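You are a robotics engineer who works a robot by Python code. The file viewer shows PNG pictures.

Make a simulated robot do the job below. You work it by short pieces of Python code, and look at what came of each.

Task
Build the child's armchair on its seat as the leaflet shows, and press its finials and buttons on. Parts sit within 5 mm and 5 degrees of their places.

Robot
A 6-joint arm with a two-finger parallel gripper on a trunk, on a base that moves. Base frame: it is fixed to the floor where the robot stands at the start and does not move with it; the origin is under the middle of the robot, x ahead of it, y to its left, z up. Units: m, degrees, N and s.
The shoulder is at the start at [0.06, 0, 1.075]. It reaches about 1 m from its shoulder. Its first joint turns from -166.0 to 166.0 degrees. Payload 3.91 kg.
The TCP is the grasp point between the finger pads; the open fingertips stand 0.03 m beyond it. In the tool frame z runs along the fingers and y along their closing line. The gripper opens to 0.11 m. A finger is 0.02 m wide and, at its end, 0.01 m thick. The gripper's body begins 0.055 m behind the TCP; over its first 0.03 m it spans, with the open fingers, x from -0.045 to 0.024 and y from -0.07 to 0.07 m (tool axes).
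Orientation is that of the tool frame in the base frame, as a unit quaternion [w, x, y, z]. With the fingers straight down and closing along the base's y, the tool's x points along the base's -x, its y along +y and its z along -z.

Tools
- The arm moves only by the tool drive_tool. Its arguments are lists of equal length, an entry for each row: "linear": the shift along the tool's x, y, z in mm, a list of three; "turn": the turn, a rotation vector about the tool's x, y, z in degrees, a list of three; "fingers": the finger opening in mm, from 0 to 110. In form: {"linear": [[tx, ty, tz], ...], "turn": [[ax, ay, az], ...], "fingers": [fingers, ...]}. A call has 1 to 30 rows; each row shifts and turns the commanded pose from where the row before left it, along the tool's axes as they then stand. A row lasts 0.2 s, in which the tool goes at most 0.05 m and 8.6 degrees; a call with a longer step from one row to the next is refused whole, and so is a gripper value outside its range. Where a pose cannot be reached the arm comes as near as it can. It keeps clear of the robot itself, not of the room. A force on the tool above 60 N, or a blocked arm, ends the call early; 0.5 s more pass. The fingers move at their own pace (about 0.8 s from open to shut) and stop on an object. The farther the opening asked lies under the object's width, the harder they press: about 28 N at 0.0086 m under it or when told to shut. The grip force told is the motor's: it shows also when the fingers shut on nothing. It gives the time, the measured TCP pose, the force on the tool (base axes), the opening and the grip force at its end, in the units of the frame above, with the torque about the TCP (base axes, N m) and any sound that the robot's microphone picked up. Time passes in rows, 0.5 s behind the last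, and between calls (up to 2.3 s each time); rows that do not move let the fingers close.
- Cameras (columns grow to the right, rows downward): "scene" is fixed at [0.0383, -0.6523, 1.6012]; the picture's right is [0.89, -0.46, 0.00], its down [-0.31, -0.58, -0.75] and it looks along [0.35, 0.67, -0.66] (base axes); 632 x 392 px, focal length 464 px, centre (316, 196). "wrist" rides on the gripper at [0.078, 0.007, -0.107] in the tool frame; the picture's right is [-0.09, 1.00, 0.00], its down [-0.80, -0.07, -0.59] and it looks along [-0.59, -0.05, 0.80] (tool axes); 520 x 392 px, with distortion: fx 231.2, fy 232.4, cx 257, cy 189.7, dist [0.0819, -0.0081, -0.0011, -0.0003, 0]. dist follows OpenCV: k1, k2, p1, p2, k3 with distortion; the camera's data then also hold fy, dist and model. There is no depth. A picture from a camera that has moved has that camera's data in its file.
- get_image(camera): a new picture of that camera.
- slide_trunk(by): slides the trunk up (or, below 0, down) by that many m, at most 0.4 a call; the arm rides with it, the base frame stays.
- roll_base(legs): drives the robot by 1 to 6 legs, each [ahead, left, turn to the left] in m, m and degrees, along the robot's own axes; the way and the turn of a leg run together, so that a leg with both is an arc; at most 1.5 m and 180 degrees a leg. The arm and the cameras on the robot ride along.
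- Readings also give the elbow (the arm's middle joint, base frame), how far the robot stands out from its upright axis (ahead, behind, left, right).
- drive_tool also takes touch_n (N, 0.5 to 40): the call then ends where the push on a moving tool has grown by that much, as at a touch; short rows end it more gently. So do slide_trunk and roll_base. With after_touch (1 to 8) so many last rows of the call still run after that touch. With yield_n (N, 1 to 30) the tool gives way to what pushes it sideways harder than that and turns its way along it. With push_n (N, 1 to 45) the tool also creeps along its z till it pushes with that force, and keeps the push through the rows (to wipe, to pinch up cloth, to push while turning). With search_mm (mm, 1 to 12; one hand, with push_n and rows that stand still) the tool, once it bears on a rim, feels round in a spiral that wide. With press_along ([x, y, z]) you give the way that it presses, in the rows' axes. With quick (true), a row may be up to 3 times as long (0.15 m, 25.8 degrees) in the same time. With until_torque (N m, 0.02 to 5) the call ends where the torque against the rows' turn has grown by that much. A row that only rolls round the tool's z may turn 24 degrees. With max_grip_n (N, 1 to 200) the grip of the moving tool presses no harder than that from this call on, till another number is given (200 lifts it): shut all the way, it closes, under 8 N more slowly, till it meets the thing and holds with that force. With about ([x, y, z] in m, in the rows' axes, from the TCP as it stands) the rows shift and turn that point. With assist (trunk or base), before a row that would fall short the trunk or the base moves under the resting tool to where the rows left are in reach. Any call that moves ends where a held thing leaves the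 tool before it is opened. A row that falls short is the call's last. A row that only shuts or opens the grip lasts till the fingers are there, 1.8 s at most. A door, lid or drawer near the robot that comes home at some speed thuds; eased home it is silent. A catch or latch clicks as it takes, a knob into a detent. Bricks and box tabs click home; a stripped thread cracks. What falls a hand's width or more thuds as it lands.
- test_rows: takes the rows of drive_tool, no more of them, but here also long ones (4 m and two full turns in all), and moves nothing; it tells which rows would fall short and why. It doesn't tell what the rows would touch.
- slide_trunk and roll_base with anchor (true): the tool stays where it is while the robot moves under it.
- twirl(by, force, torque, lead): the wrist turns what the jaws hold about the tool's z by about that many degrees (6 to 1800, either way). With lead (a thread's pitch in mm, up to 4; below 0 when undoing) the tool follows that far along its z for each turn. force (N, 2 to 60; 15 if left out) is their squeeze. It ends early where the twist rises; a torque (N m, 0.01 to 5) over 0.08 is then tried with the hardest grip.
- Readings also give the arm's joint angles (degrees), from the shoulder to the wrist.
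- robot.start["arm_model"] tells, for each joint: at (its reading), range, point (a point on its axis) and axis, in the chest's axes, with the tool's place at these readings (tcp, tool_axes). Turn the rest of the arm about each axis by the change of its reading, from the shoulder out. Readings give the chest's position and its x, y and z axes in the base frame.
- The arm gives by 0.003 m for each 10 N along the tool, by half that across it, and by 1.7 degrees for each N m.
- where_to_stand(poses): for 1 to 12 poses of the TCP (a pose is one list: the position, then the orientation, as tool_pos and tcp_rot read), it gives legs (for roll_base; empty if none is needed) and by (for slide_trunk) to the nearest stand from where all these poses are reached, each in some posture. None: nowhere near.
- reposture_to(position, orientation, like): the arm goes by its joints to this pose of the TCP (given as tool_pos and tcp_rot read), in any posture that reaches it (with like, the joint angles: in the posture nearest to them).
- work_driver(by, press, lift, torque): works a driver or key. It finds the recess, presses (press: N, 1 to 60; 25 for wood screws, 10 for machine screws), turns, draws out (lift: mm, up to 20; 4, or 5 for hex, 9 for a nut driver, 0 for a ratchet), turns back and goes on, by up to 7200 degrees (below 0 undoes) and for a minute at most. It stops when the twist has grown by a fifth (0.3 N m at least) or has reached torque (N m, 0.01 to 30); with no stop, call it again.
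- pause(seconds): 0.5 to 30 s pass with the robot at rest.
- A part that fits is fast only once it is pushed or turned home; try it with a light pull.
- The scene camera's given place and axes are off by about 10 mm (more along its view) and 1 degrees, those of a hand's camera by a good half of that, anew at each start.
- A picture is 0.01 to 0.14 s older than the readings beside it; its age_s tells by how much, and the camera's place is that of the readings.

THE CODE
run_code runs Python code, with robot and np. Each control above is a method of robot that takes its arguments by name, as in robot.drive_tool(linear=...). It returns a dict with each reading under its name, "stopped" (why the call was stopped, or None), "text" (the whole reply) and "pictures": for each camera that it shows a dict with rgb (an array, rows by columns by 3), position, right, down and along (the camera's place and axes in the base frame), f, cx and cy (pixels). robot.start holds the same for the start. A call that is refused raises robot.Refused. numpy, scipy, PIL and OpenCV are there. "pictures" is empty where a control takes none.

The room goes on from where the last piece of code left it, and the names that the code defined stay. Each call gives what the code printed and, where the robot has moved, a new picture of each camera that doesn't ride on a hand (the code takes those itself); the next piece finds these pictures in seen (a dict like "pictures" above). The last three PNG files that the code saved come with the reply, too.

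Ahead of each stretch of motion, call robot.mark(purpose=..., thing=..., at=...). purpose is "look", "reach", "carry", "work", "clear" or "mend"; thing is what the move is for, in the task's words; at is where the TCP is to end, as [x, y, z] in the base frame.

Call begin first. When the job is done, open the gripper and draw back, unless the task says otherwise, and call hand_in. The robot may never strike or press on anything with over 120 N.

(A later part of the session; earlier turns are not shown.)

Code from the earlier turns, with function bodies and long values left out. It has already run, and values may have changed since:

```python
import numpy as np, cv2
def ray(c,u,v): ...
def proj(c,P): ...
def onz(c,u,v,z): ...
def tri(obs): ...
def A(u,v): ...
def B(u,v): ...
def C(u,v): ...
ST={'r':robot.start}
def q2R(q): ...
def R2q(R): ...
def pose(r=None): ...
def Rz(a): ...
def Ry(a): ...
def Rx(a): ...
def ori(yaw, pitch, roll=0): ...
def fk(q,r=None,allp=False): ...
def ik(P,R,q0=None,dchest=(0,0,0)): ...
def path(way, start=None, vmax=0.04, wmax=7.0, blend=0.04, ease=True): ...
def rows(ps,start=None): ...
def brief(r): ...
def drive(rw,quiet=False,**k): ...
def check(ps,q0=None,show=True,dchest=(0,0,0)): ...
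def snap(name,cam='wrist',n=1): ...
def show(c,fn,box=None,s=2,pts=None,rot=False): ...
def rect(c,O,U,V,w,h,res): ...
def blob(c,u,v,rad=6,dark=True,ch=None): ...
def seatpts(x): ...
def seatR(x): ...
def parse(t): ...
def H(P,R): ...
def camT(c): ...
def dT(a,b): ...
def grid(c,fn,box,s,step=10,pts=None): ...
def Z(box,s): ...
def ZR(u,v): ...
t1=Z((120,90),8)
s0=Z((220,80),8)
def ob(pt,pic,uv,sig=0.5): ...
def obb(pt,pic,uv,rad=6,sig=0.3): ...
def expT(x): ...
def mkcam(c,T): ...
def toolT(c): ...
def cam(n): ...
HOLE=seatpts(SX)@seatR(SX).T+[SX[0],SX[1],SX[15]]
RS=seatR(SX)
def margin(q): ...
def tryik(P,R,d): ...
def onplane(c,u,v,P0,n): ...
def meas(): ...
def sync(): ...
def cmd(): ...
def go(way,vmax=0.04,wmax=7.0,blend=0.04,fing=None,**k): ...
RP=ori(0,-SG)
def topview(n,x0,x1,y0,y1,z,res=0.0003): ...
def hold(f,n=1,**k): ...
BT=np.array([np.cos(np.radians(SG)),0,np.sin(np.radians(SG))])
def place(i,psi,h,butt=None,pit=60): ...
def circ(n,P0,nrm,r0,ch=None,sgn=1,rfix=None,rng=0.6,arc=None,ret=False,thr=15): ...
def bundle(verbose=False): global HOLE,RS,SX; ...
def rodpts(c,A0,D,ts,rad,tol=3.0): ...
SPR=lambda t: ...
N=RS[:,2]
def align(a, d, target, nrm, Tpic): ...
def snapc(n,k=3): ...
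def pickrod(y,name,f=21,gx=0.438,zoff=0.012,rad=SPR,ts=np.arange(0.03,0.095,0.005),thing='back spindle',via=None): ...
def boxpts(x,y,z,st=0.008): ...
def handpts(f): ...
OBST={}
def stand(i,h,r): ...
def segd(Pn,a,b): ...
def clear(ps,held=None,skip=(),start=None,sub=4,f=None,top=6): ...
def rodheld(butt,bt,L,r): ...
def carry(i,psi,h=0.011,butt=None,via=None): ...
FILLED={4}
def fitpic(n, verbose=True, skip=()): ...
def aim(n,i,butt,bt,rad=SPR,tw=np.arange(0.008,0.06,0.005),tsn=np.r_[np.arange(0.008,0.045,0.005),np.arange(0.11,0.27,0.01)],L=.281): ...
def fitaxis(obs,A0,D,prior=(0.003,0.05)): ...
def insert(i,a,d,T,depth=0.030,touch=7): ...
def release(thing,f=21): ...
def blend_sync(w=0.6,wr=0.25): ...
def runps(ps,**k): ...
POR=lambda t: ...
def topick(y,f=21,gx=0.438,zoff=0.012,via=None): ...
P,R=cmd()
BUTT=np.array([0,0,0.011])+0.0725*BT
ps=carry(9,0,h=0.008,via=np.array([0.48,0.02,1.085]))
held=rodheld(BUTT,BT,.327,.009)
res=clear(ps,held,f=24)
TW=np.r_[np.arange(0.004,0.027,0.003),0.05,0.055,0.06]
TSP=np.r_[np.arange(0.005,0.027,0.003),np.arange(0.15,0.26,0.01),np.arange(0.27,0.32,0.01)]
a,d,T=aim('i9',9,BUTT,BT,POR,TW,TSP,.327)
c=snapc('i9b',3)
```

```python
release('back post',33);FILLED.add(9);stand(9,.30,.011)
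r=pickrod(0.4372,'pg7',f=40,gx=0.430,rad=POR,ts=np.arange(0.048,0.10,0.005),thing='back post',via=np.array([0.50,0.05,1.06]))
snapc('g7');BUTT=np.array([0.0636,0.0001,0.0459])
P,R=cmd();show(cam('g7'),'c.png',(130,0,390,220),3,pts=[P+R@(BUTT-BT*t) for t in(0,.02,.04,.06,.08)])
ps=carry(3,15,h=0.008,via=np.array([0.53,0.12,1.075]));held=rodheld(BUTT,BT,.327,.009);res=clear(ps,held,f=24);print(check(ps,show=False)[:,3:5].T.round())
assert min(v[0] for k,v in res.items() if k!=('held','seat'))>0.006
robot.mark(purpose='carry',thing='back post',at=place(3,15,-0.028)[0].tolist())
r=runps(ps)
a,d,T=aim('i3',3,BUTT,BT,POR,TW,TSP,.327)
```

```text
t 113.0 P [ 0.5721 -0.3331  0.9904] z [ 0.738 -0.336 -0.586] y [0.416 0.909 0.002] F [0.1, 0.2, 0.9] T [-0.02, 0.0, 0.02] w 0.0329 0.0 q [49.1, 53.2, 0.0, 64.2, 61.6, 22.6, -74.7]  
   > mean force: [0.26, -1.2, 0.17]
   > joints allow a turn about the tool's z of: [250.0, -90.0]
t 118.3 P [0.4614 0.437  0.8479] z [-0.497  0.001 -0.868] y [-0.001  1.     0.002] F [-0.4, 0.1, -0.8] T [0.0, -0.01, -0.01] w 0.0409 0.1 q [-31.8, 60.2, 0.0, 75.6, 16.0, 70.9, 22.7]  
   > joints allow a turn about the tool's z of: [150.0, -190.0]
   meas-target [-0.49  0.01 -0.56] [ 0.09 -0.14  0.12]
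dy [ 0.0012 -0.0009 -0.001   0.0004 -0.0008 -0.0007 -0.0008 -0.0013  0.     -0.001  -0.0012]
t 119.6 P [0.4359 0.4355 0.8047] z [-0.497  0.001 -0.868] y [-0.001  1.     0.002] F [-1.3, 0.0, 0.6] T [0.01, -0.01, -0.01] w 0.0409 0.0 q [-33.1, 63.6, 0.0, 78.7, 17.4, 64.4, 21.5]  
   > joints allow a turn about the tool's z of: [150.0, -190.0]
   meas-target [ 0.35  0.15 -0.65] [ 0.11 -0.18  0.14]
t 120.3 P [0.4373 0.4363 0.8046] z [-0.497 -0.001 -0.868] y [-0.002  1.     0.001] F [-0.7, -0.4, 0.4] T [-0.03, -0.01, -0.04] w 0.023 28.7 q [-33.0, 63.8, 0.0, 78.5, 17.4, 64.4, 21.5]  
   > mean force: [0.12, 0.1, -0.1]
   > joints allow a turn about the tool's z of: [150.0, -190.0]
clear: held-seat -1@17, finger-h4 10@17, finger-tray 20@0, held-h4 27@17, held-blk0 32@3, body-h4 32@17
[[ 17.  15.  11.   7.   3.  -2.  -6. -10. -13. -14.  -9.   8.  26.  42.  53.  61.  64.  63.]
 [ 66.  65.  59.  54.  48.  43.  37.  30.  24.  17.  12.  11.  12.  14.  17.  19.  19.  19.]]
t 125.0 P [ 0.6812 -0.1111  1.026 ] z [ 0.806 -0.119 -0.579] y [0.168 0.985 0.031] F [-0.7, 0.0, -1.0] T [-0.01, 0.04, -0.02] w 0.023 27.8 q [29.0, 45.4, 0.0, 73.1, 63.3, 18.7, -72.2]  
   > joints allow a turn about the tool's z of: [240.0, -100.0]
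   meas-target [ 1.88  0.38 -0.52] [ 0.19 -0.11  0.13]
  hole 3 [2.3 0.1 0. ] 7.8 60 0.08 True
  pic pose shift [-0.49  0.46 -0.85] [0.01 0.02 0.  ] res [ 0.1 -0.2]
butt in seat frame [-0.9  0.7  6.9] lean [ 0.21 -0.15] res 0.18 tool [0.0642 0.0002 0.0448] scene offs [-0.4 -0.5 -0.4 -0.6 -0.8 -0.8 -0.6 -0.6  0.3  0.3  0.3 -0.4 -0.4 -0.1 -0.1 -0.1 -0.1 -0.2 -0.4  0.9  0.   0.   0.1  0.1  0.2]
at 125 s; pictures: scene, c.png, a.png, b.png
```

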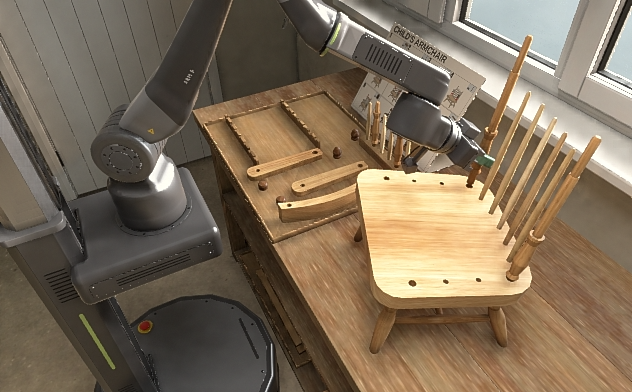

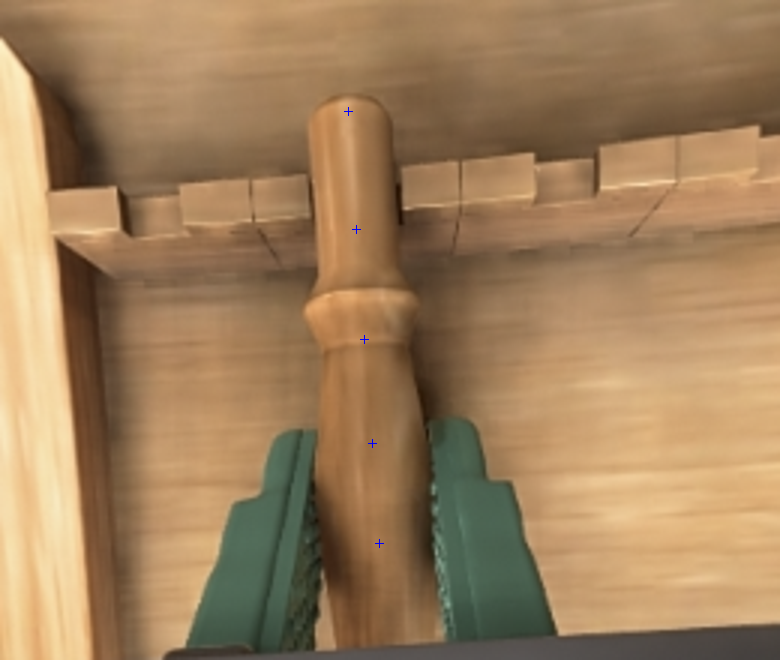

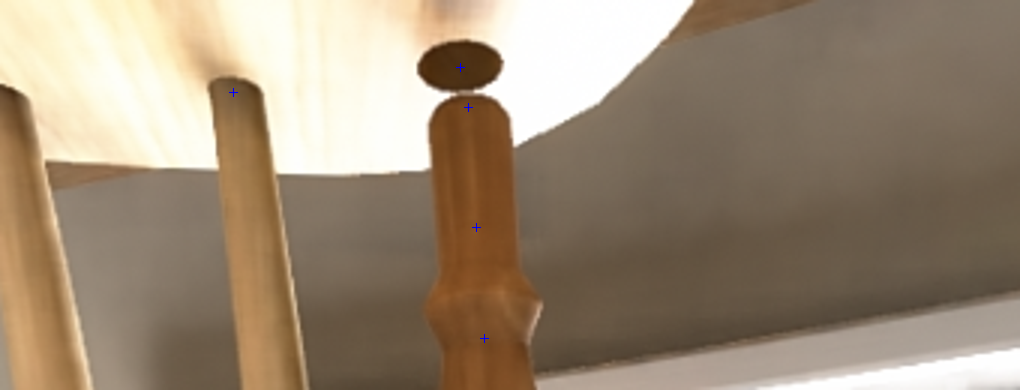

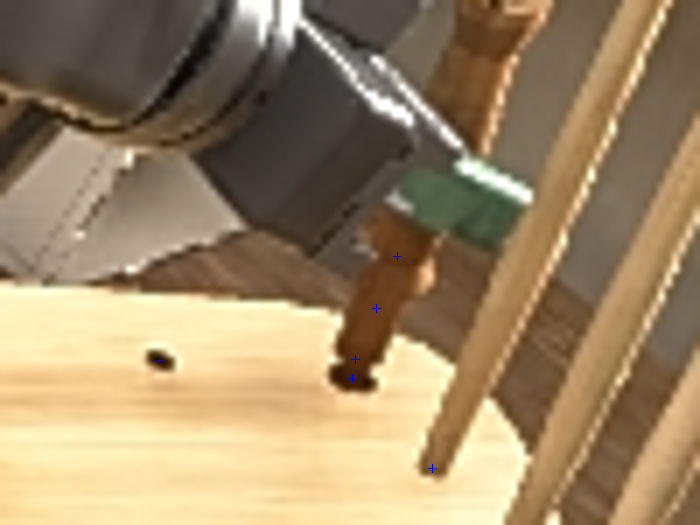

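```python
r,dep=insert(3,a+RS[:,0]*0.0002,d,T,depth=0.032)
c=snapc('i3b',3);show(c,'a.png',(130,30,390,200),3,pts=[HOLE[3]])
# block parts
c=cam('leaf2')
for n,b,t,tb,tt in [('s0',(930,690),(975,527),None,None),('st1',(1045,690),(1153,477),None,None),('s2',(1143,670),(1285,511),None,None),('s3',(1250,665),(1443,504),None,None),('st4',(1370,660),None,None,None),('s5',(1480,660),None,None,None)]:
    print(n,'base@0.79',onz(c,*ZR(*b),0.79))
for n,l,s_ in [('s0',(975,527),(1203,180)),('st1',(1153,477),(1266,174)),('s2',(1285,511),(1326,284)),('s3',(1443,504),(1390,340))]:
    print(n,tri([(c,*ZR(*l)),(cam('S0'),*s0(*s_))]))
for n,l,s_ in [('s0',(930,690),(845,790)),('s2',(1143,670),(580,806)),('s3',(1250,665),(452,816))]:
    print(n,'base',tri([(c,*ZR(*l)),(cam('tray1'),*t1(*s_))]))
for n,s_ in [('st4',(1461,338)),('s5',(1522,455))]: print(n,onplane(cam('S0'),*s0(*s_),[0.704,0,0],np.array([1,0,0])))
```

```text
t 127.8 P [ 0.678  -0.1094  0.9917] z [ 0.813 -0.123 -0.57 ] y [0.168 0.985 0.027] F [2.3, 0.9, 0.8] T [0.04, -0.07, 0.01] w 0.023 28.4 q [30.7, 48.3, 0.0, 74.0, 76.7, 18.6, -87.2] STOP stopped in row 10: the force on the tool changed by as much as was asked; the commanded pose now lies on the row's line, as far along as the tool got
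   > joints allow a turn about the tool's z of: [260.0, -90.0]
   > stopped in row 10: the force on the tool changed by as much as was asked; the commanded pose now lies on the row's line, as far along as the tool got
   meas-target [0.78 0.77 5.82] [ 0.15 -0.68  0.06]
depth [ -0.2   1.  -27.2]
s0 base@0.79 [0.702  0.3184 0.79  ]
st1 base@0.79 [0.6994 0.2783 0.79  ]
s2 base@0.79 [0.7027 0.2419 0.79  ]
s3 base@0.79 [0.7023 0.2042 0.79  ]
st4 base@0.79 [0.702  0.1624 0.79  ]
s5 base@0.79 [0.7007 0.1258 0.79  ]
s0 (array([0.7025, 0.3205, 0.9172]), [np.float64(0.9), np.float64(0.9)])
st1 (array([0.7022, 0.2831, 0.9386]), [np.float64(0.5), np.float64(0.5)])
s2 (array([0.7026, 0.244 , 0.9161]), [np.float64(0.2), np.float64(0.2)])
s3 (array([0.7027, 0.2059, 0.9153]), [np.float64(0.3), np.float64(0.3)])
s0 base (array([0.7014, 0.3189, 0.7929]), [np.float64(0.0), np.float64(0.0)])
s2 base (array([0.7026, 0.2415, 0.7905]), [np.float64(0.5), np.float64(0.5)])
s3 base (array([0.7019, 0.2048, 0.792 ]), [np.float64(0.4), np.float64(0.4)])
st4 [0.704  0.1714 0.935 ]
s5 [0.704  0.1338 0.9124]
at 128 s; pictures: scene, a.png
```

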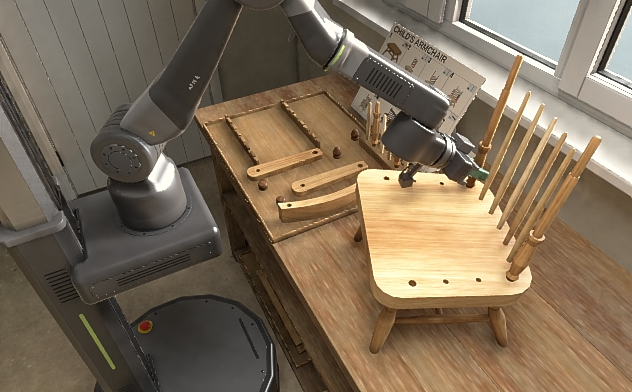

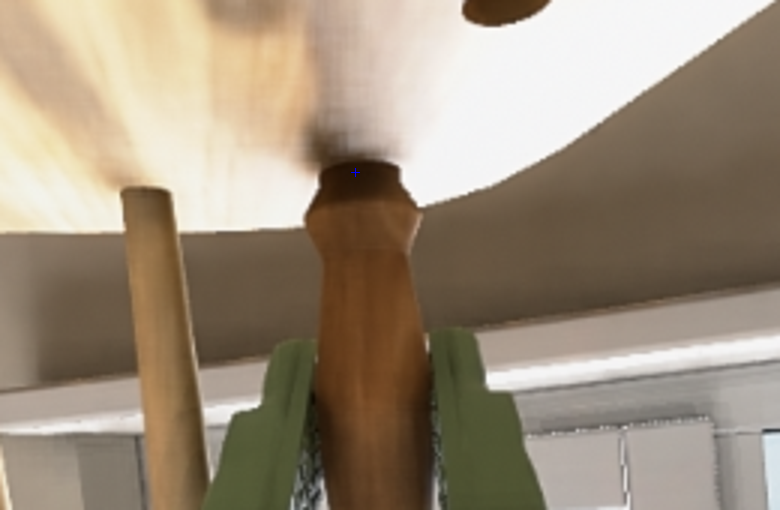

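```python
FILLED.add(3);stand(3,.30,.011)
BY=[0.3195,0.2815,0.2432,0.205,0.167,0.129]
for k,y in enumerate(BY):
    OBST.pop('blk%d'%k,None)
    if k in(1,4):
        OBST['blk%d'%k]=(np.array([.7024,y,.79]),np.array([.7024,y,.888]),.0125);OBST['blkt%d'%k]=(np.array([.7024,y,.89]),np.array([.7024,y,.932]),.007)
    else: OBST['blk%d'%k]=(np.array([.7024,y,.79]),np.array([.7024,y,.911]),.006)
SG2=65;RB=ori(0,90-SG2);BT2=np.array([np.cos(np.radians(SG2)),0,np.sin(np.radians(SG2))])
Gs=np.array([.7024,BY[0],0.893]);Pg=Gs-0.015*RB[:,2]
P,R=cmd();hd=R[:,2]-N*(R[:,2]@N);hd/=np.linalg.norm(hd)
way=[(P-hd*0.06+N*0.025,R,33),(np.array([0.62,0.05,1.05]),ori(-3,36),20),(np.array([0.655,0.26,1.01]),RB,20),(Pg-0.06*RB[:,2],RB,20)]
ps=path(way,start=cmd(),blend=0.03,vmax=0.045,wmax=7.5);check(ps);ST['f']=33
ps=path(way,start=cmd(),blend=0.03,vmax=0.045,wmax=7.5);clear(ps,skip=('h3',));ST['f']=0
for k in (0,2,3,5):
    Pg=np.array([.7024,BY[k],0.893])-0.015*RB[:,2];clear([(Pg,RB,20)],start=(Pg-0.06*RB[:,2],RB),skip=('blk%d'%k,));print(tryik(Pg,RB,(0,0,0)))
B2=np.array([0,0,0.015])+0.127*BT2
for i,psi in((10,5),(11,5),(2,5),(1,5),(0,5),(12,5)):
    a_,b_=place(i,psi,0.02,B2,90-SG2),place(i,psi,-0.028,B2,90-SG2);clear([(*b_,20)],start=a_);print(i,tryik(*b_,(0,0,0)))
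```

```text
[[ 31.  45.  77.  76.  19. -87.   0.]
 [ 31.  41.  83.  74.  19. -86.   0.]
 [ 26.  37.  86.  58.  17. -68.   0.]
 [ 19.  35.  88.  36.  16. -44.   0.]
 [ 13.  33.  91.  18.  18. -24.   0.]
 [  8.  32.  92.   7.  21. -11.   0.]
 [  2.  33.  92.  -0.  21.  -0.   0.]
 [ -3.  34.  92.  -6.  23.   9.   0.]
 [ -7.  36.  91. -10.  25.  16.   0.]
 [-12.  38.  89. -12.  28.  21.   0.]
 [-15.  41.  87. -14.  29.  26.   0.]
 [-18.  45.  85. -17.  27.  32.   0.]
 [-20.  47.  84. -19.  26.  35.   0.]]
clear: finger-h4 8@0, finger-blkt1 13@12, cam-seat 14@0, finger-blk0 24@12, finger-seat 30@0, body-h4 35@0
clear: finger-blk1 6@0, finger-blkt1 6@0, body-blkt1 28@0, finger-blk2 45@0, body-blk2 48@0, wrist-blkt1 61@0
(array([-19.,  54.,  81., -21.,  23.,  37.]), np.float64(0.0), 64)
clear: finger-blk1 6@0, finger-blkt1 6@0, finger-blk3 7@0, body-blkt1 28@0, body-blkt4 28@0, finger-blk4 42@0
(array([-12.,  53.,  82., -14.,  21.,  23.]), np.float64(0.0), 65)
clear: finger-blk4 6@0, finger-blkt4 6@0, finger-blk2 7@0, body-blkt4 28@0, body-blkt1 28@0, finger-blk1 42@0
(array([-8., 53., 82., -9., 21., 16.]), np.float64(0.0), 65)
clear: finger-blk4 6@0, finger-blkt4 6@0, body-blkt4 28@0, finger-blk3 45@0, body-blk3 48@0, wrist-blkt4 61@0
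(array([ 0., 53., 79.,  0., 23., -0.]), np.float64(0.0), 65)
clear: finger-h9 37@0, body-h9 43@0, finger-h8 59@0, body-h8 63@0, wrist-h9 70@0, body-h7 75@0
10 (array([ 45.,  49.,  54.,  10.,  60., -29.]), np.float64(0.0), 52)
clear: finger-seat 81@0, finger-h9 96@0, body-h9 103@0, finger-h8 117@0, body-h8 123@0, wrist-h9 129@0
11 (array([ 48.,  42.,  65.,  11.,  56., -33.]), np.float64(0.0), 59)
clear: finger-h3 35@0, body-h3 42@0, body-h4 55@0, finger-h4 57@0, body-h5 63@0, wrist-h3 69@0
2 (array([20., 41., 70.,  1., 49., -1.]), np.float64(0.0), 66)
clear: finger-seat 81@0, finger-h3 94@0, body-h3 101@0, body-h4 114@0, finger-h4 114@0, body-h5 123@0
1 (array([19., 34., 81.,  0., 45.,  0.]), np.float64(0.0), 70)
clear: finger-seat 81@0, body-seat 152@0, finger-h3 153@0, body-h3 160@0, cam-seat 166@0, body-h4 172@0
0 (array([18., 27., 92., -0., 42.,  2.]), np.float64(0.0), 60)
clear: finger-seat 81@0, body-seat 152@0, finger-h9 156@0, body-h9 162@0, cam-seat 166@0, finger-h8 176@0
12 (array([ 51.,  36.,  74.,  13.,  54., -37.]), np.float64(0.0), 61)
at 128 s; pictures: none, as the robot has not moved
```

```python
release('back post',33);blend_sync()
Pg=Gs-0.015*RB[:,2];P,R=cmd()
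way=[(P-hd*0.06+N*0.025,R,33),(np.array([0.62,0.05,1.05]),ori(-3,36),20),(np.array([0.655,0.26,1.01]),RB,20),(Pg-0.055*RB[:,2],RB,20)]
robot.mark(purpose='reach',thing='short spindle',at=Pg.tolist())
r=go(way,blend=0.03,vmax=0.045,wmax=7.5);blend_sync()
c=snapc('pb0',4)
show(c,'a.png',(0,0,520,240),3,pts=[[.7024,y,z] for y in BY for z in(0.79,0.85,0.893,0.916)])
```

```text
t 128.6 P [ 0.6763 -0.1122  0.9921] z [ 0.805 -0.123 -0.58 ] y [0.167 0.986 0.024] F [-0.1, -0.5, -1.0] T [0.05, -0.01, 0.03] w 0.033 0.0 q [30.4, 48.2, 0.0, 74.0, 73.9, 18.2, -84.4]  
   > mean force: [0.79, 0.34, 0.24]
   > joints allow a turn about the tool's z of: [260.0, -90.0]
t 132.3 P [0.6741 0.3211 0.9554] z [ 0.427 -0.004 -0.904] y [ 0.003  1.    -0.003] F [-0.3, 0.2, -0.2] T [0.02, -0.01, -0.01] w 0.0197 0.1 q [-19.5, 47.6, 0.0, 84.0, -19.5, 25.8, 35.4]  
   > joints allow a turn about the tool's z of: [130.0, -210.0]
   meas-target [ 0.27  1.35 -1.26] [-0.17 -0.13 -0.06]
at 132 s; pictures: scene, a.png
```

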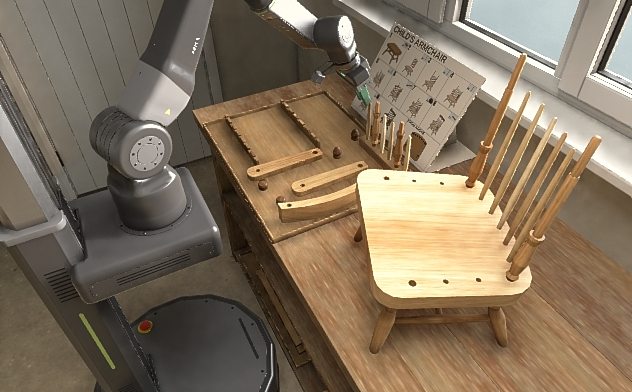

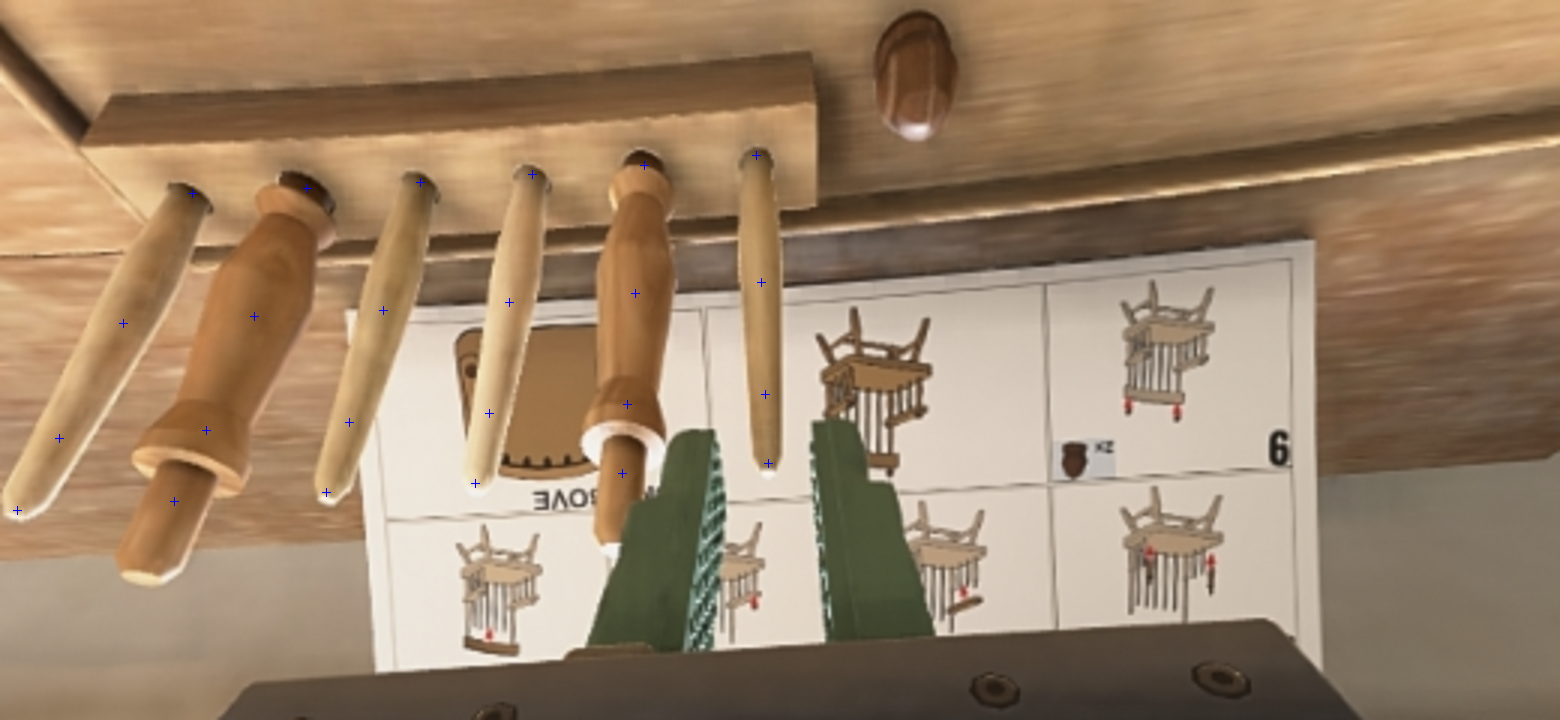

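```python
r=go([(Pg+[0.0005,0.0002,0],RB,20)],vmax=0.022,fing=20);assert np.linalg.norm(r['ft_force'])<4
r=hold(0);snapc('gb0');P,R=cmd();show(cam('gb0'),'c.png',(130,0,390,220),3,pts=[P+R@(B2-BT2*t) for t in(0,.025,.06,.1,.127,.15)])
def carry2(i,psi,butt,h=0.009,via=None,k=0):
    P0,R0=cmd();P1,R1=place(i,psi,h,butt,90-SG2);hd=R1[:,2]-N*(R1[:,2]@N);hd/=np.linalg.norm(hd)
    way=[(P0+[0,0,0.05],R0,0),(np.array([0.645,P0[1]-0.02,1.04]),R0,0),(via if via is not None else np.array([0.55,0.04,1.15]),ori(-10,24),0),(P1-hd*0.02+N*0.045,R1,0),(P1,R1,0)]
    return path(way,start=cmd(),blend=0.025,vmax=0.045,wmax=7.5)
OBST.pop('blk0')
ps=carry2(10,5,B2);res=clear(ps,rodheld(B2,BT2,.15,.006));print(check(ps,show=False)[:,3:5].T.round())
assert min(v[0] for k,v in res.items() if k[1] not in('seat','tray'))>0.005
robot.mark(purpose='carry',thing='short spindle',at=place(10,5,-0.028,B2,25)[0].tolist())
r=runps(ps)
SSR=lambda t:np.interp(t,[0,0.028,0.065,0.15],[.0047,.0048,.0066,.004])
a,d,T=aim('i10',10,B2,BT2,SSR,np.arange(0.006,0.09,0.006),np.arange(0.006,0.1,0.006),.15)
```

```text
t 133.5 P [0.6976 0.3197 0.9058] z [ 0.427 -0.004 -0.904] y [ 0.001  1.    -0.004] F [-0.3, 0.8, -1.0] T [0.01, -0.07, -0.03] w 0.0197 0.0 q [-18.5, 54.6, 0.0, 80.3, -21.2, 22.5, 36.5]  
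   > joints allow a turn about the tool's z of: [130.0, -210.0]
   meas-target [ 1.28 -0.21 -0.8 ] [-0.21 -0.14 -0.03]
t 134.3 P [0.6966 0.3185 0.9062] z [ 0.425 -0.006 -0.905] y [ 0.001  1.    -0.006] F [-0.3, -0.6, -0.8] T [-0.01, 0.02, -0.04] w 0.0091 28.3 q [-18.6, 54.5, 0.0, 80.3, -21.2, 22.5, 36.5]  
   > mean force: [-0.11, 0.07, 0.05]
   > joints allow a turn about the tool's z of: [130.0, -210.0]
clear: held-seat 3@19, held-tray 6@0, finger-blk1 10@0, finger-blkt1 10@0, held-blk1 17@2, held-blkt1 22@2
[[-19. -16. -15. -14. -12. -10.  -7.  -5.  -3.  -0.   2.   4.   6.   7.   8.   9.   9.   9.  10.  10.]
 [ 26.  30.  32.  34.  36.  37.  39.  41.  44.  47.  49.  51.  53.  56.  58.  61.  65.  68.  68.  65.]]
t 139.4 P [ 0.5262 -0.3205  1.0948] z [ 0.316 -0.101 -0.943] y [0.338 0.941 0.012] F [0.4, -0.4, 0.8] T [0.0, 0.02, 0.01] w 0.0091 28.2 q [45.4, 48.1, 0.0, 49.7, 9.8, 65.1, -28.6]  
   > joints allow a turn about the tool's z of: [200.0, -140.0]
   meas-target [-0.96 -1.62 -0.73] [ 0.1  -0.16  0.15]
  hole 10 [0.7 0.1 0. ] 4.92 60 0.09 True
  pic pose shift [-0.49  0.13 -0.22] [0.01 0.03 0.  ] res [-0.  -0.2]
butt in seat frame [-2.  -0.8  8.3] lean [ 0.44 -0.15] res 0.24 tool [0.0549 0.0005 0.1295] scene offs [-1.  -0.8 -0.7 -0.7 -0.8 -0.7 -0.8 -0.6 -0.6 -0.6 -0.5 -0.5 -0.4 -0.4 -0.4 -0.6]
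at 139 s; pictures: scene, c.png, a.png, b.png
```

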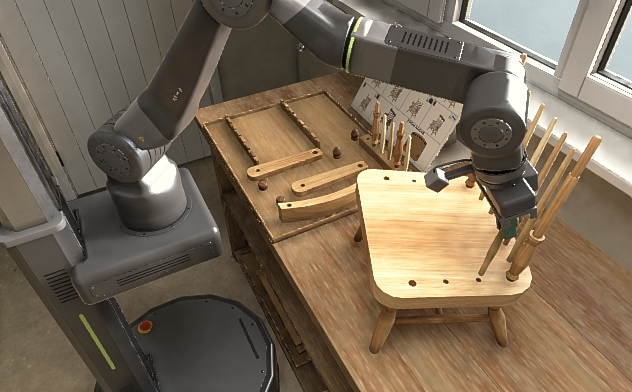

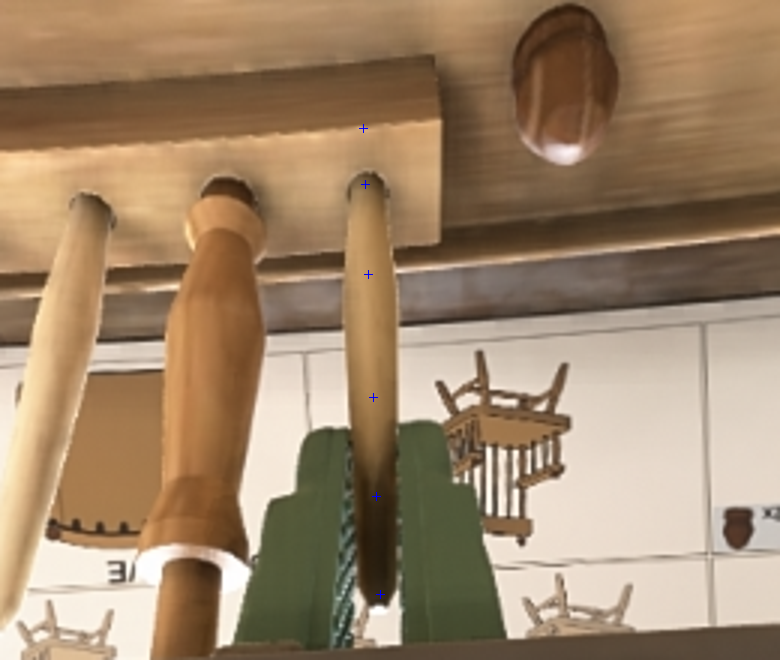

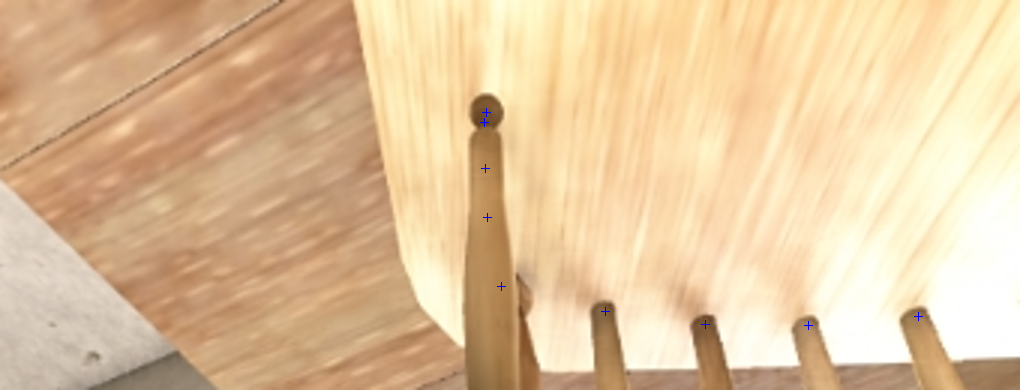

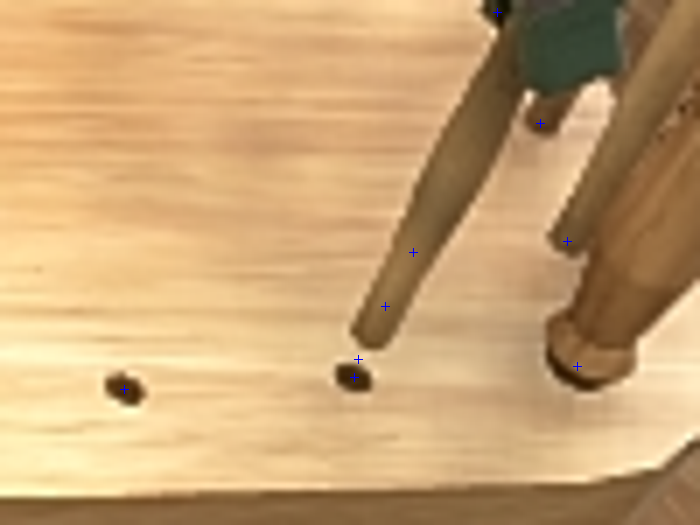

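```python
def insert(i,a,d,T,depth=0.030,touch=7):
    Pa,Ra=align(a,d,HOLE[i],N,T);h0=(a-HOLE[i])@N
    hs=([h0*0.6] if h0>0.01 else [])+[min(h0,0.003)]+list(np.arange(-0.001,-depth-0.0035,-0.004))
    r=runps([(Pa+N*h,Ra,0) for h in hs],touch_n=touch)
    dd=RS.T@(meas()[:3,3]-Pa)*1000;print('depth',dd.round(1));return r,dd[2]
a=a+d*0.007
r,dep=insert(10,a,d,T,depth=0.033,touch=6)
snap('x','scene',n=2);u,v=proj(cam('x'),HOLE[10])[0].astype(int);show(cam('x'),'b.png',(u-50,v-60,u+50,v+25),7,pts=[HOLE[10]])
```

```text
t 142.3 P [ 0.5228 -0.3176  1.0536] z [ 0.317 -0.11  -0.942] y [0.339 0.941 0.005] F [-0.9, 0.4, 1.4] T [-0.01, -0.03, 0.03] w 0.0091 28.0 q [45.3, 49.6, 0.0, 54.0, 10.0, 59.0, -29.2] STOP stopped in row 11: the force on the tool changed by as much as was asked; the commanded pose now lies on the row's line, as far along as the tool got
   > joints allow a turn about the tool's z of: [200.0, -140.0]
   > stopped in row 11: the force on the tool changed by as much as was asked; the commanded pose now lies on the row's line, as far along as the tool got
   meas-target [ 0.1  -0.88  6.49] [-0.02  0.17 -0.11]
depth [ -0.2  -0.8 -26.5]
at 142 s; pictures: scene, b.png
```

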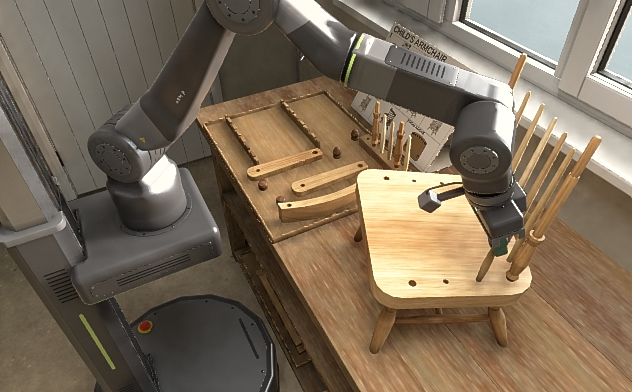

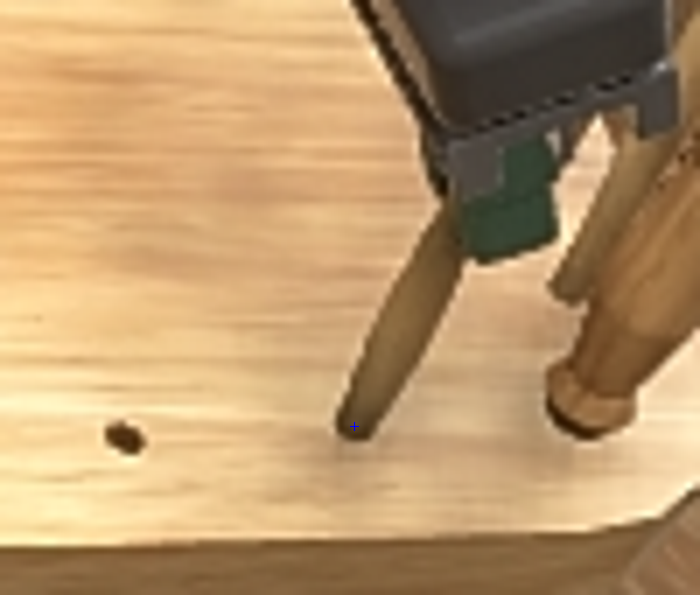

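```python
def pickblk(k,name,thing='short spindle',zg=0.893,zoff=0.015,f=20,rad=0.005,via=None,bias=0,zs=np.arange(0.865,0.905,0.005)):
    blend_sync();P,R=cmd();Pg=np.array([.7024,BY[k],zg])-zoff*RB[:,2];f0=ST['f']
    way=[(P-R[:,2]*0.06,R,f0),(via if via is not None else np.array([0.54,0.0,1.14]),ori(-8,24),f),(Pg-0.09*RB[:,2]+[0,-0.02,0.01],RB,f),(Pg-0.055*RB[:,2],RB,f)]
    ps=path(way,start=cmd(),blend=0.03,vmax=0.045,wmax=7.5);res=clear(ps[1:],start=ps[0][:2]);assert min(v[0] for v in res.values())>0.004
    robot.mark(purpose='reach',thing=thing,at=Pg.tolist())
    r=runps(ps);assert not r['stopped'];blend_sync();c=snapc(name)
    o=rodpts(c,np.array([.7024,BY[k],0]),np.array([0,0,1.]),zs,rad,5)
    ys=np.array([onplane(c,u,v,[.7024,0,0],np.array([1.,0,0]))[1] for u,v in o[:,:2]]);dy=np.median(ys)-BY[k];print('dy',(ys-BY[k]).round(4));assert abs(dy)<0.004
    Pg=Pg+[0,dy+bias,0];r=go([(Pg,RB,f)],vmax=0.022,fing=f);assert not r['stopped'] and np.linalg.norm(r['ft_force'])<4
    r=hold(0);OBST.pop('blk%d'%k);OBST.pop('blkt%d'%k,None);return r
release('short spindle',20);FILLED.add(10);stand(10,.112,.006)
r=pickblk(2,'pb2');B2=np.array([0.0549,0.0005,0.1295])-0.007*BT2
snapc('gb2');P,R=cmd();show(cam('gb2'),'c.png',(130,0,390,220),3,pts=[P+R@(B2-BT2*t) for t in(0,.02,.06,.1,.12,.143)])
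ps=carry2(11,5,B2,h=0.010,via=np.array([0.53,0.02,1.14]));res=clear(ps,rodheld(B2,BT2,.143,.006))
assert min(v[0] for k,v in res.items() if k[1] not in('seat','tray'))>0.005
robot.mark(purpose='carry',thing='short spindle',at=place(11,5,-0.028,B2,25)[0].tolist())
r=runps(ps)
SSR=lambda t:np.interp(t,[0,0.025,0.058,0.143],[.0047,.0048,.0066,.004])
a,d,T=aim('i11',11,B2,BT2,SSR,np.arange(0.006,0.085,0.006),np.arange(0.006,0.095,0.006),.143)
```

```text
t 143.2 P [ 0.5221 -0.3174  1.0523] z [ 0.315 -0.108 -0.943] y [0.342 0.94  0.007] F [-0.9, 0.2, 0.4] T [-0.01, -0.02, 0.04] w 0.0202 0.1 q [45.3, 49.6, 0.0, 54.0, 10.0, 59.1, -29.3]  
   > mean force: [0.1, -0.12, 0.32]
   > joints allow a turn about the tool's z of: [200.0, -140.0]
clear: finger-h10 2@0, finger-blkt1 13@15, finger-blk2 20@15, finger-blk3 24@15, finger-blk1 36@15, finger-blkt4 46@14
Traceback (most recent call last):
  File "code52", line 13, in <module>
    r=pickblk(2,'pb2');B2=np.array([0.0549,0.0005,0.1295])-0.007*BT2
  File "code52", line 5, in pickblk
    ps=path(way,start=cmd(),blend=0.03,vmax=0.045,wmax=7.5);res=clear(ps[1:],start=ps[0][:2]);assert min(v[0] for v in res.values())>0.004
                                                                                                     ^^^^^^^^^^^^^^^^^^^^^^^^^^^^^^^^^^^^^
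AssertionError
at 143 s; pictures: scene
```

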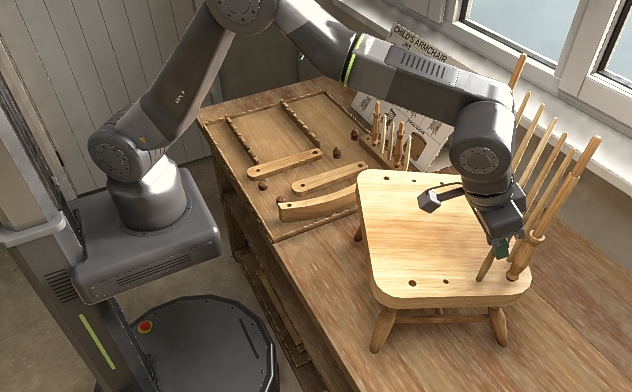

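```python
def pickblk(k,name,thing='short spindle',zg=0.893,zoff=0.015,f=20,rad=0.005,via=None,bias=0,zs=np.arange(0.865,0.905,0.005)):
    blend_sync();P,R=cmd();Pg=np.array([.7024,BY[k],zg])-zoff*RB[:,2];f0=ST['f']
    way=[(P-R[:,2]*0.075,R,f0),(via if via is not None else np.array([0.54,0.0,1.14]),ori(-8,24),f),(Pg-0.09*RB[:,2]+[0,-0.02,0.01],RB,f),(Pg-0.055*RB[:,2],RB,f)]
    ps=path(way,start=cmd(),blend=0.03,vmax=0.045,wmax=7.5);res=clear(ps[2:],start=ps[1][:2]);assert min(v[0] for v in res.values())>0.004
    robot.mark(purpose='reach',thing=thing,at=Pg.tolist())
    r=runps(ps);assert not r['stopped'];blend_sync();c=snapc(name)
    o=rodpts(c,np.array([.7024,BY[k],0]),np.array([0,0,1.]),zs,rad,5)
    ys=np.array([onplane(c,u,v,[.7024,0,0],np.array([1.,0,0]))[1] for u,v in o[:,:2]]);dy=np.median(ys)-BY[k];print('dy',(ys-BY[k]).round(4));assert abs(dy)<0.004
    Pg=Pg+[0,dy+bias,0];r=go([(Pg,RB,f)],vmax=0.022,fing=f);assert not r['stopped'] and np.linalg.norm(r['ft_force'])<4
    r=hold(0);OBST.pop('blk%d'%k);OBST.pop('blkt%d'%k,None);return r
r=pickblk(2,'pb2');B2=np.array([0.0549,0.0005,0.1295])-0.007*BT2
snapc('gb2');P,R=cmd();show(cam('gb2'),'c.png',(130,0,390,220),3,pts=[P+R@(B2-BT2*t) for t in(0,.02,.06,.1,.12,.143)])
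ps=carry2(11,5,B2,h=0.010,via=np.array([0.53,0.02,1.14]));res=clear(ps,rodheld(B2,BT2,.143,.006))
assert min(v[0] for k,v in res.items() if k[1] not in('seat','tray'))>0.005
robot.mark(purpose='carry',thing='short spindle',at=place(11,5,-0.028,B2,25)[0].tolist())
r=runps(ps)
SSR=lambda t:np.interp(t,[0,0.025,0.058,0.143],[.0047,.0048,.0066,.004])
a,d,T=aim('i11',11,B2,BT2,SSR,np.arange(0.006,0.085,0.006),np.arange(0.006,0.095,0.006),.143)
```

```text
clear: finger-blkt1 13@15, finger-blk2 20@15, finger-blk3 24@15, finger-h10 29@0, finger-blk1 36@15, finger-blkt4 46@14
t 147.8 P [0.6753 0.244  0.9572] z [ 0.422 -0.001 -0.907] y [0.004 1.    0.001] F [0.4, 0.5, -0.9] T [0.02, 0.02, -0.01] w 0.0202 0.1 q [-11.7, 46.5, 0.0, 84.5, -11.9, 24.9, 21.7]  
   > joints allow a turn about the tool's z of: [150.0, -190.0]
   meas-target [2.77 0.65 0.73] [ 0.08  0.06 -0.27]
dy [-0.0007 -0.0003 -0.0003 -0.0003 -0.0005 -0.0003  0.0004  0.0007  0.0006]
t 149.2 P [0.6959 0.2435 0.9061] z [ 0.422 -0.001 -0.907] y [0.004 1.    0.001] F [-0.2, 0.8, 1.2] T [0.0, -0.02, -0.04] w 0.0202 0.0 q [-11.1, 53.4, 0.0, 81.6, -13.4, 20.9, 22.8]  
   > joints allow a turn about the tool's z of: [150.0, -190.0]
   meas-target [-1.03 -0.47 -0.19] [ 0.02  0.07 -0.27]
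t 150.0 P [0.6953 0.243  0.9057] z [ 0.42  -0.002 -0.908] y [ 0.     1.    -0.002] F [-0.3, 0.2, 0.0] T [-0.01, -0.02, 0.01] w 0.0091 28.1 q [-11.0, 53.3, 0.0, 81.6, -13.0, 21.0, 22.1]  
   > mean force: [0.01, -0.21, 0.0]
   > joints allow a turn about the tool's z of: [150.0, -190.0]
clear: held-seat 4@18, finger-blk1 10@0, finger-blkt1 11@0, finger-blk3 11@0, held-tray 12@0, held-blk1 20@0
t 154.8 P [ 0.4716 -0.2998  1.0957] z [ 0.316 -0.103 -0.943] y [0.338 0.941 0.01 ] F [0.2, -0.8, 0.6] T [-0.01, 0.01, 0.0] w 0.0091 27.9 q [47.8, 41.5, 0.0, 61.3, 11.0, 60.6, -32.1]  
   > joints allow a turn about the tool's z of: [200.0, -140.0]
   meas-target [-0.85 -0.2  -0.12] [ 0.11 -0.2  -0.01]
  hole 2 [ 0.1 -3.2 -0. ] 4.67 60 0.17 False
  hole 11 [-0.  -0.8  0. ] 4.84 59 0.11 True
  pic pose shift [0.28 0.54 0.02] [ 0.03 -0.02 -0.  ] res [0.2 0. ]
butt in seat frame [1.2 0.8 9.9] lean [ 0.18 -0.53] res 0.14 tool [0.0505 0.0006 0.1238] scene offs [0.8 0.8 0.7 0.9 0.9 0.9 0.9 1.  1.  1.1 1.1 1.1 1.1 1.2 1.3]
at 155 s; pictures: scene, c.png, a.png, b.png
```

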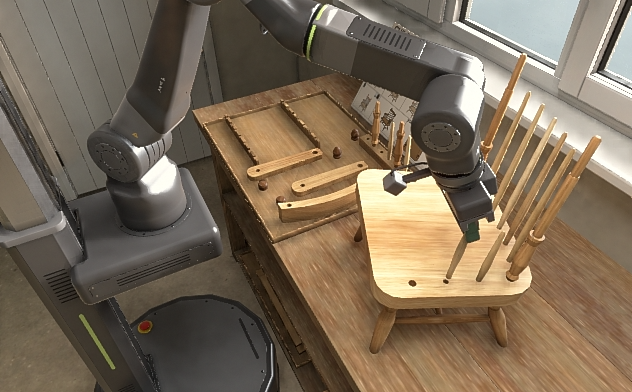

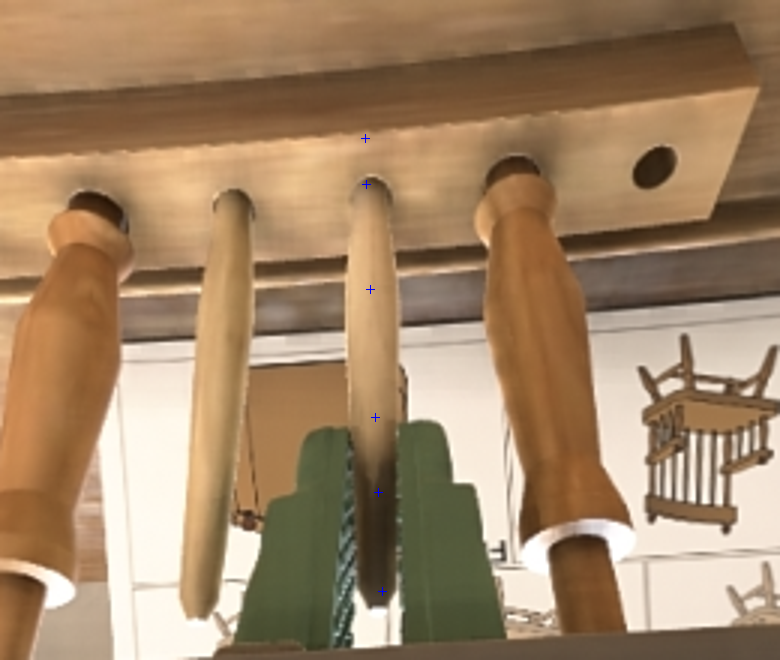

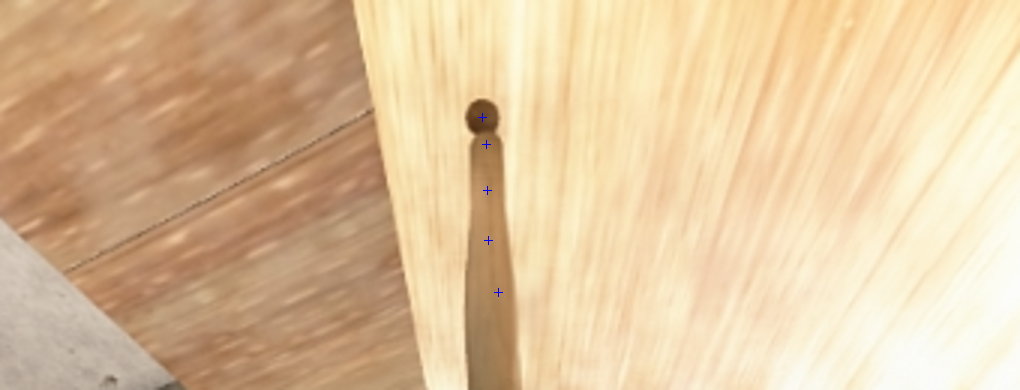

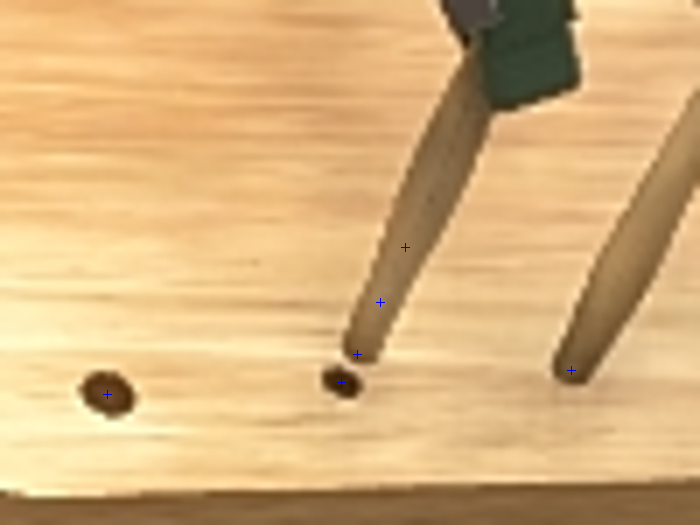

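```python
r,dep=insert(11,a,d,T,depth=0.032,touch=6);assert dep<-25
release('short spindle',20);FILLED.add(11);stand(11,.112,.006)
r=pickblk(3,'pb3',via=np.array([0.53,0.0,1.13]));B2=np.array([0.0515,0.0005,0.1235])
ps=carry2(2,5,B2,h=0.010,via=np.array([0.625,0.06,1.12]));res=clear(ps,rodheld(B2,BT2,.143,.006))
assert min(v[0] for k,v in res.items() if k[1] not in('seat','tray'))>0.005 and res[('held','seat')][1]==len(ps)-1
robot.mark(purpose='carry',thing='short spindle',at=place(2,5,-0.028,B2,25)[0].tolist())
r=runps(ps)
a,d,T=aim('i2',2,B2,BT2,SSR,np.arange(0.006,0.085,0.006),np.arange(0.006,0.095,0.006),.143)
```

```text
t 157.6 P [ 0.4659 -0.2968  1.0599] z [ 0.316 -0.113 -0.942] y [0.34  0.941 0.001] F [1.1, 1.3, 0.7] T [0.12, -0.06, 0.01] w 0.0091 27.9 q [47.9, 42.8, 0.0, 65.1, 11.2, 55.1, -33.3] STOP stopped in row 10: the force on the tool changed by as much as was asked; the commanded pose now lies on the row's line, as far along as the tool got
   > joints allow a turn about the tool's z of: [200.0, -140.0]
   > stopped in row 10: the force on the tool changed by as much as was asked; the commanded pose now lies on the row's line, as far along as the tool got
   meas-target [ 0.29 -0.3   7.22] [-0.04 -0.21 -0.05]
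depth [ -0.3  -0.1 -25.8]
t 158.3 P [ 0.4656 -0.2976  1.06  ] z [ 0.316 -0.113 -0.942] y [0.34  0.941 0.001] F [-0.3, -0.2, 0.1] T [0.04, -0.01, 0.03] w 0.0203 0.1 q [47.9, 42.8, 0.0, 65.1, 11.2, 55.2, -33.3]  
   > mean force: [0.21, 0.27, 0.34]
   > joints allow a turn about the tool's z of: [200.0, -140.0]
clear: finger-blkt4 12@14, finger-blk3 20@14, finger-h11 29@0, finger-blk4 36@14, finger-blkt1 50@14, finger-blk5 55@14
t 162.6 P [0.6727 0.2054 0.9554] z [ 0.42  -0.002 -0.908] y [-0.002  1.    -0.002] F [-0.3, 0.8, -0.4] T [-0.03, 0.01, 0.02] w 0.0203 0.0 q [-7.7, 46.2, 0.0, 84.7, -8.1, 24.6, 14.1]  
   > joints allow a turn about the tool's z of: [160.0, -180.0]
   meas-target [ 0.14  0.12 -0.9 ] [-0.2   0.22  0.1 ]
dy [ 0.0012  0.0004  0.0008  0.0007  0.0001  0.0004 -0.0009  0.0001 -0.    ]
t 163.8 P [0.6956 0.2064 0.9073] z [ 0.42  -0.002 -0.908] y [-0.002  1.    -0.002] F [-0.6, -0.2, 0.0] T [-0.01, 0.0, 0.02] w 0.0203 0.0 q [-7.5, 53.1, 0.0, 81.1, -9.0, 21.3, 15.0]  
   > joints allow a turn about the tool's z of: [160.0, -180.0]
   meas-target [-0.37  1.26  0.79] [-0.17  0.15  0.09]
t 164.5 P [0.6956 0.2053 0.9072] z [ 0.422  0.004 -0.907] y [-0.001  1.     0.004] F [-0.2, -0.4, 0.4] T [0.01, 0.02, -0.02] w 0.0091 28.0 q [-7.3, 53.1, 0.0, 81.2, -7.9, 21.0, 14.0]  
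   > mean force: [-0.23, 0.24, 0.12]
   > joints allow a turn about the tool's z of: [160.0, -180.0]
clear: held-seat 4@11, finger-blk4 10@0, finger-blkt4 10@0, held-tray 12@0, held-blk4 18@2, held-blkt4 24@2
t 167.9 P [ 0.6348 -0.0834  1.0895] z [ 0.318 -0.105 -0.942] y [0.337 0.942 0.008] F [0.4, -0.4, -0.5] T [-0.03, 0.0, 0.01] w 0.0091 27.8 q [20.6, 40.0, 0.0, 66.8, 0.8, 53.7, -1.3]  
   > joints allow a turn about the tool's z of: [170.0, -170.0]
   meas-target [-0.81  0.88 -0.39] [-0.14 -0.16  0.1 ]
  hole 2 [ 1.8  1.1 -0. ] 4.89 47 0.08 True
  pic pose shift [-1.42 -0.25 -0.54] [-0.02  0.08  0.  ] res [-0.3 -0.4]
butt in seat frame [-1.2 -2.   9. ] lean [-0.92  0.24] res 0.36 tool [ 0.0511 -0.0008  0.1237] scene offs [ 0.4  0.4  0.1  0.6  0.8  0.6  0.8  1.8  0.3 -0.  -0.  -0.2 -0.2 -0.1 -0.3]
at 168 s; pictures: scene, a.png, b.png
```

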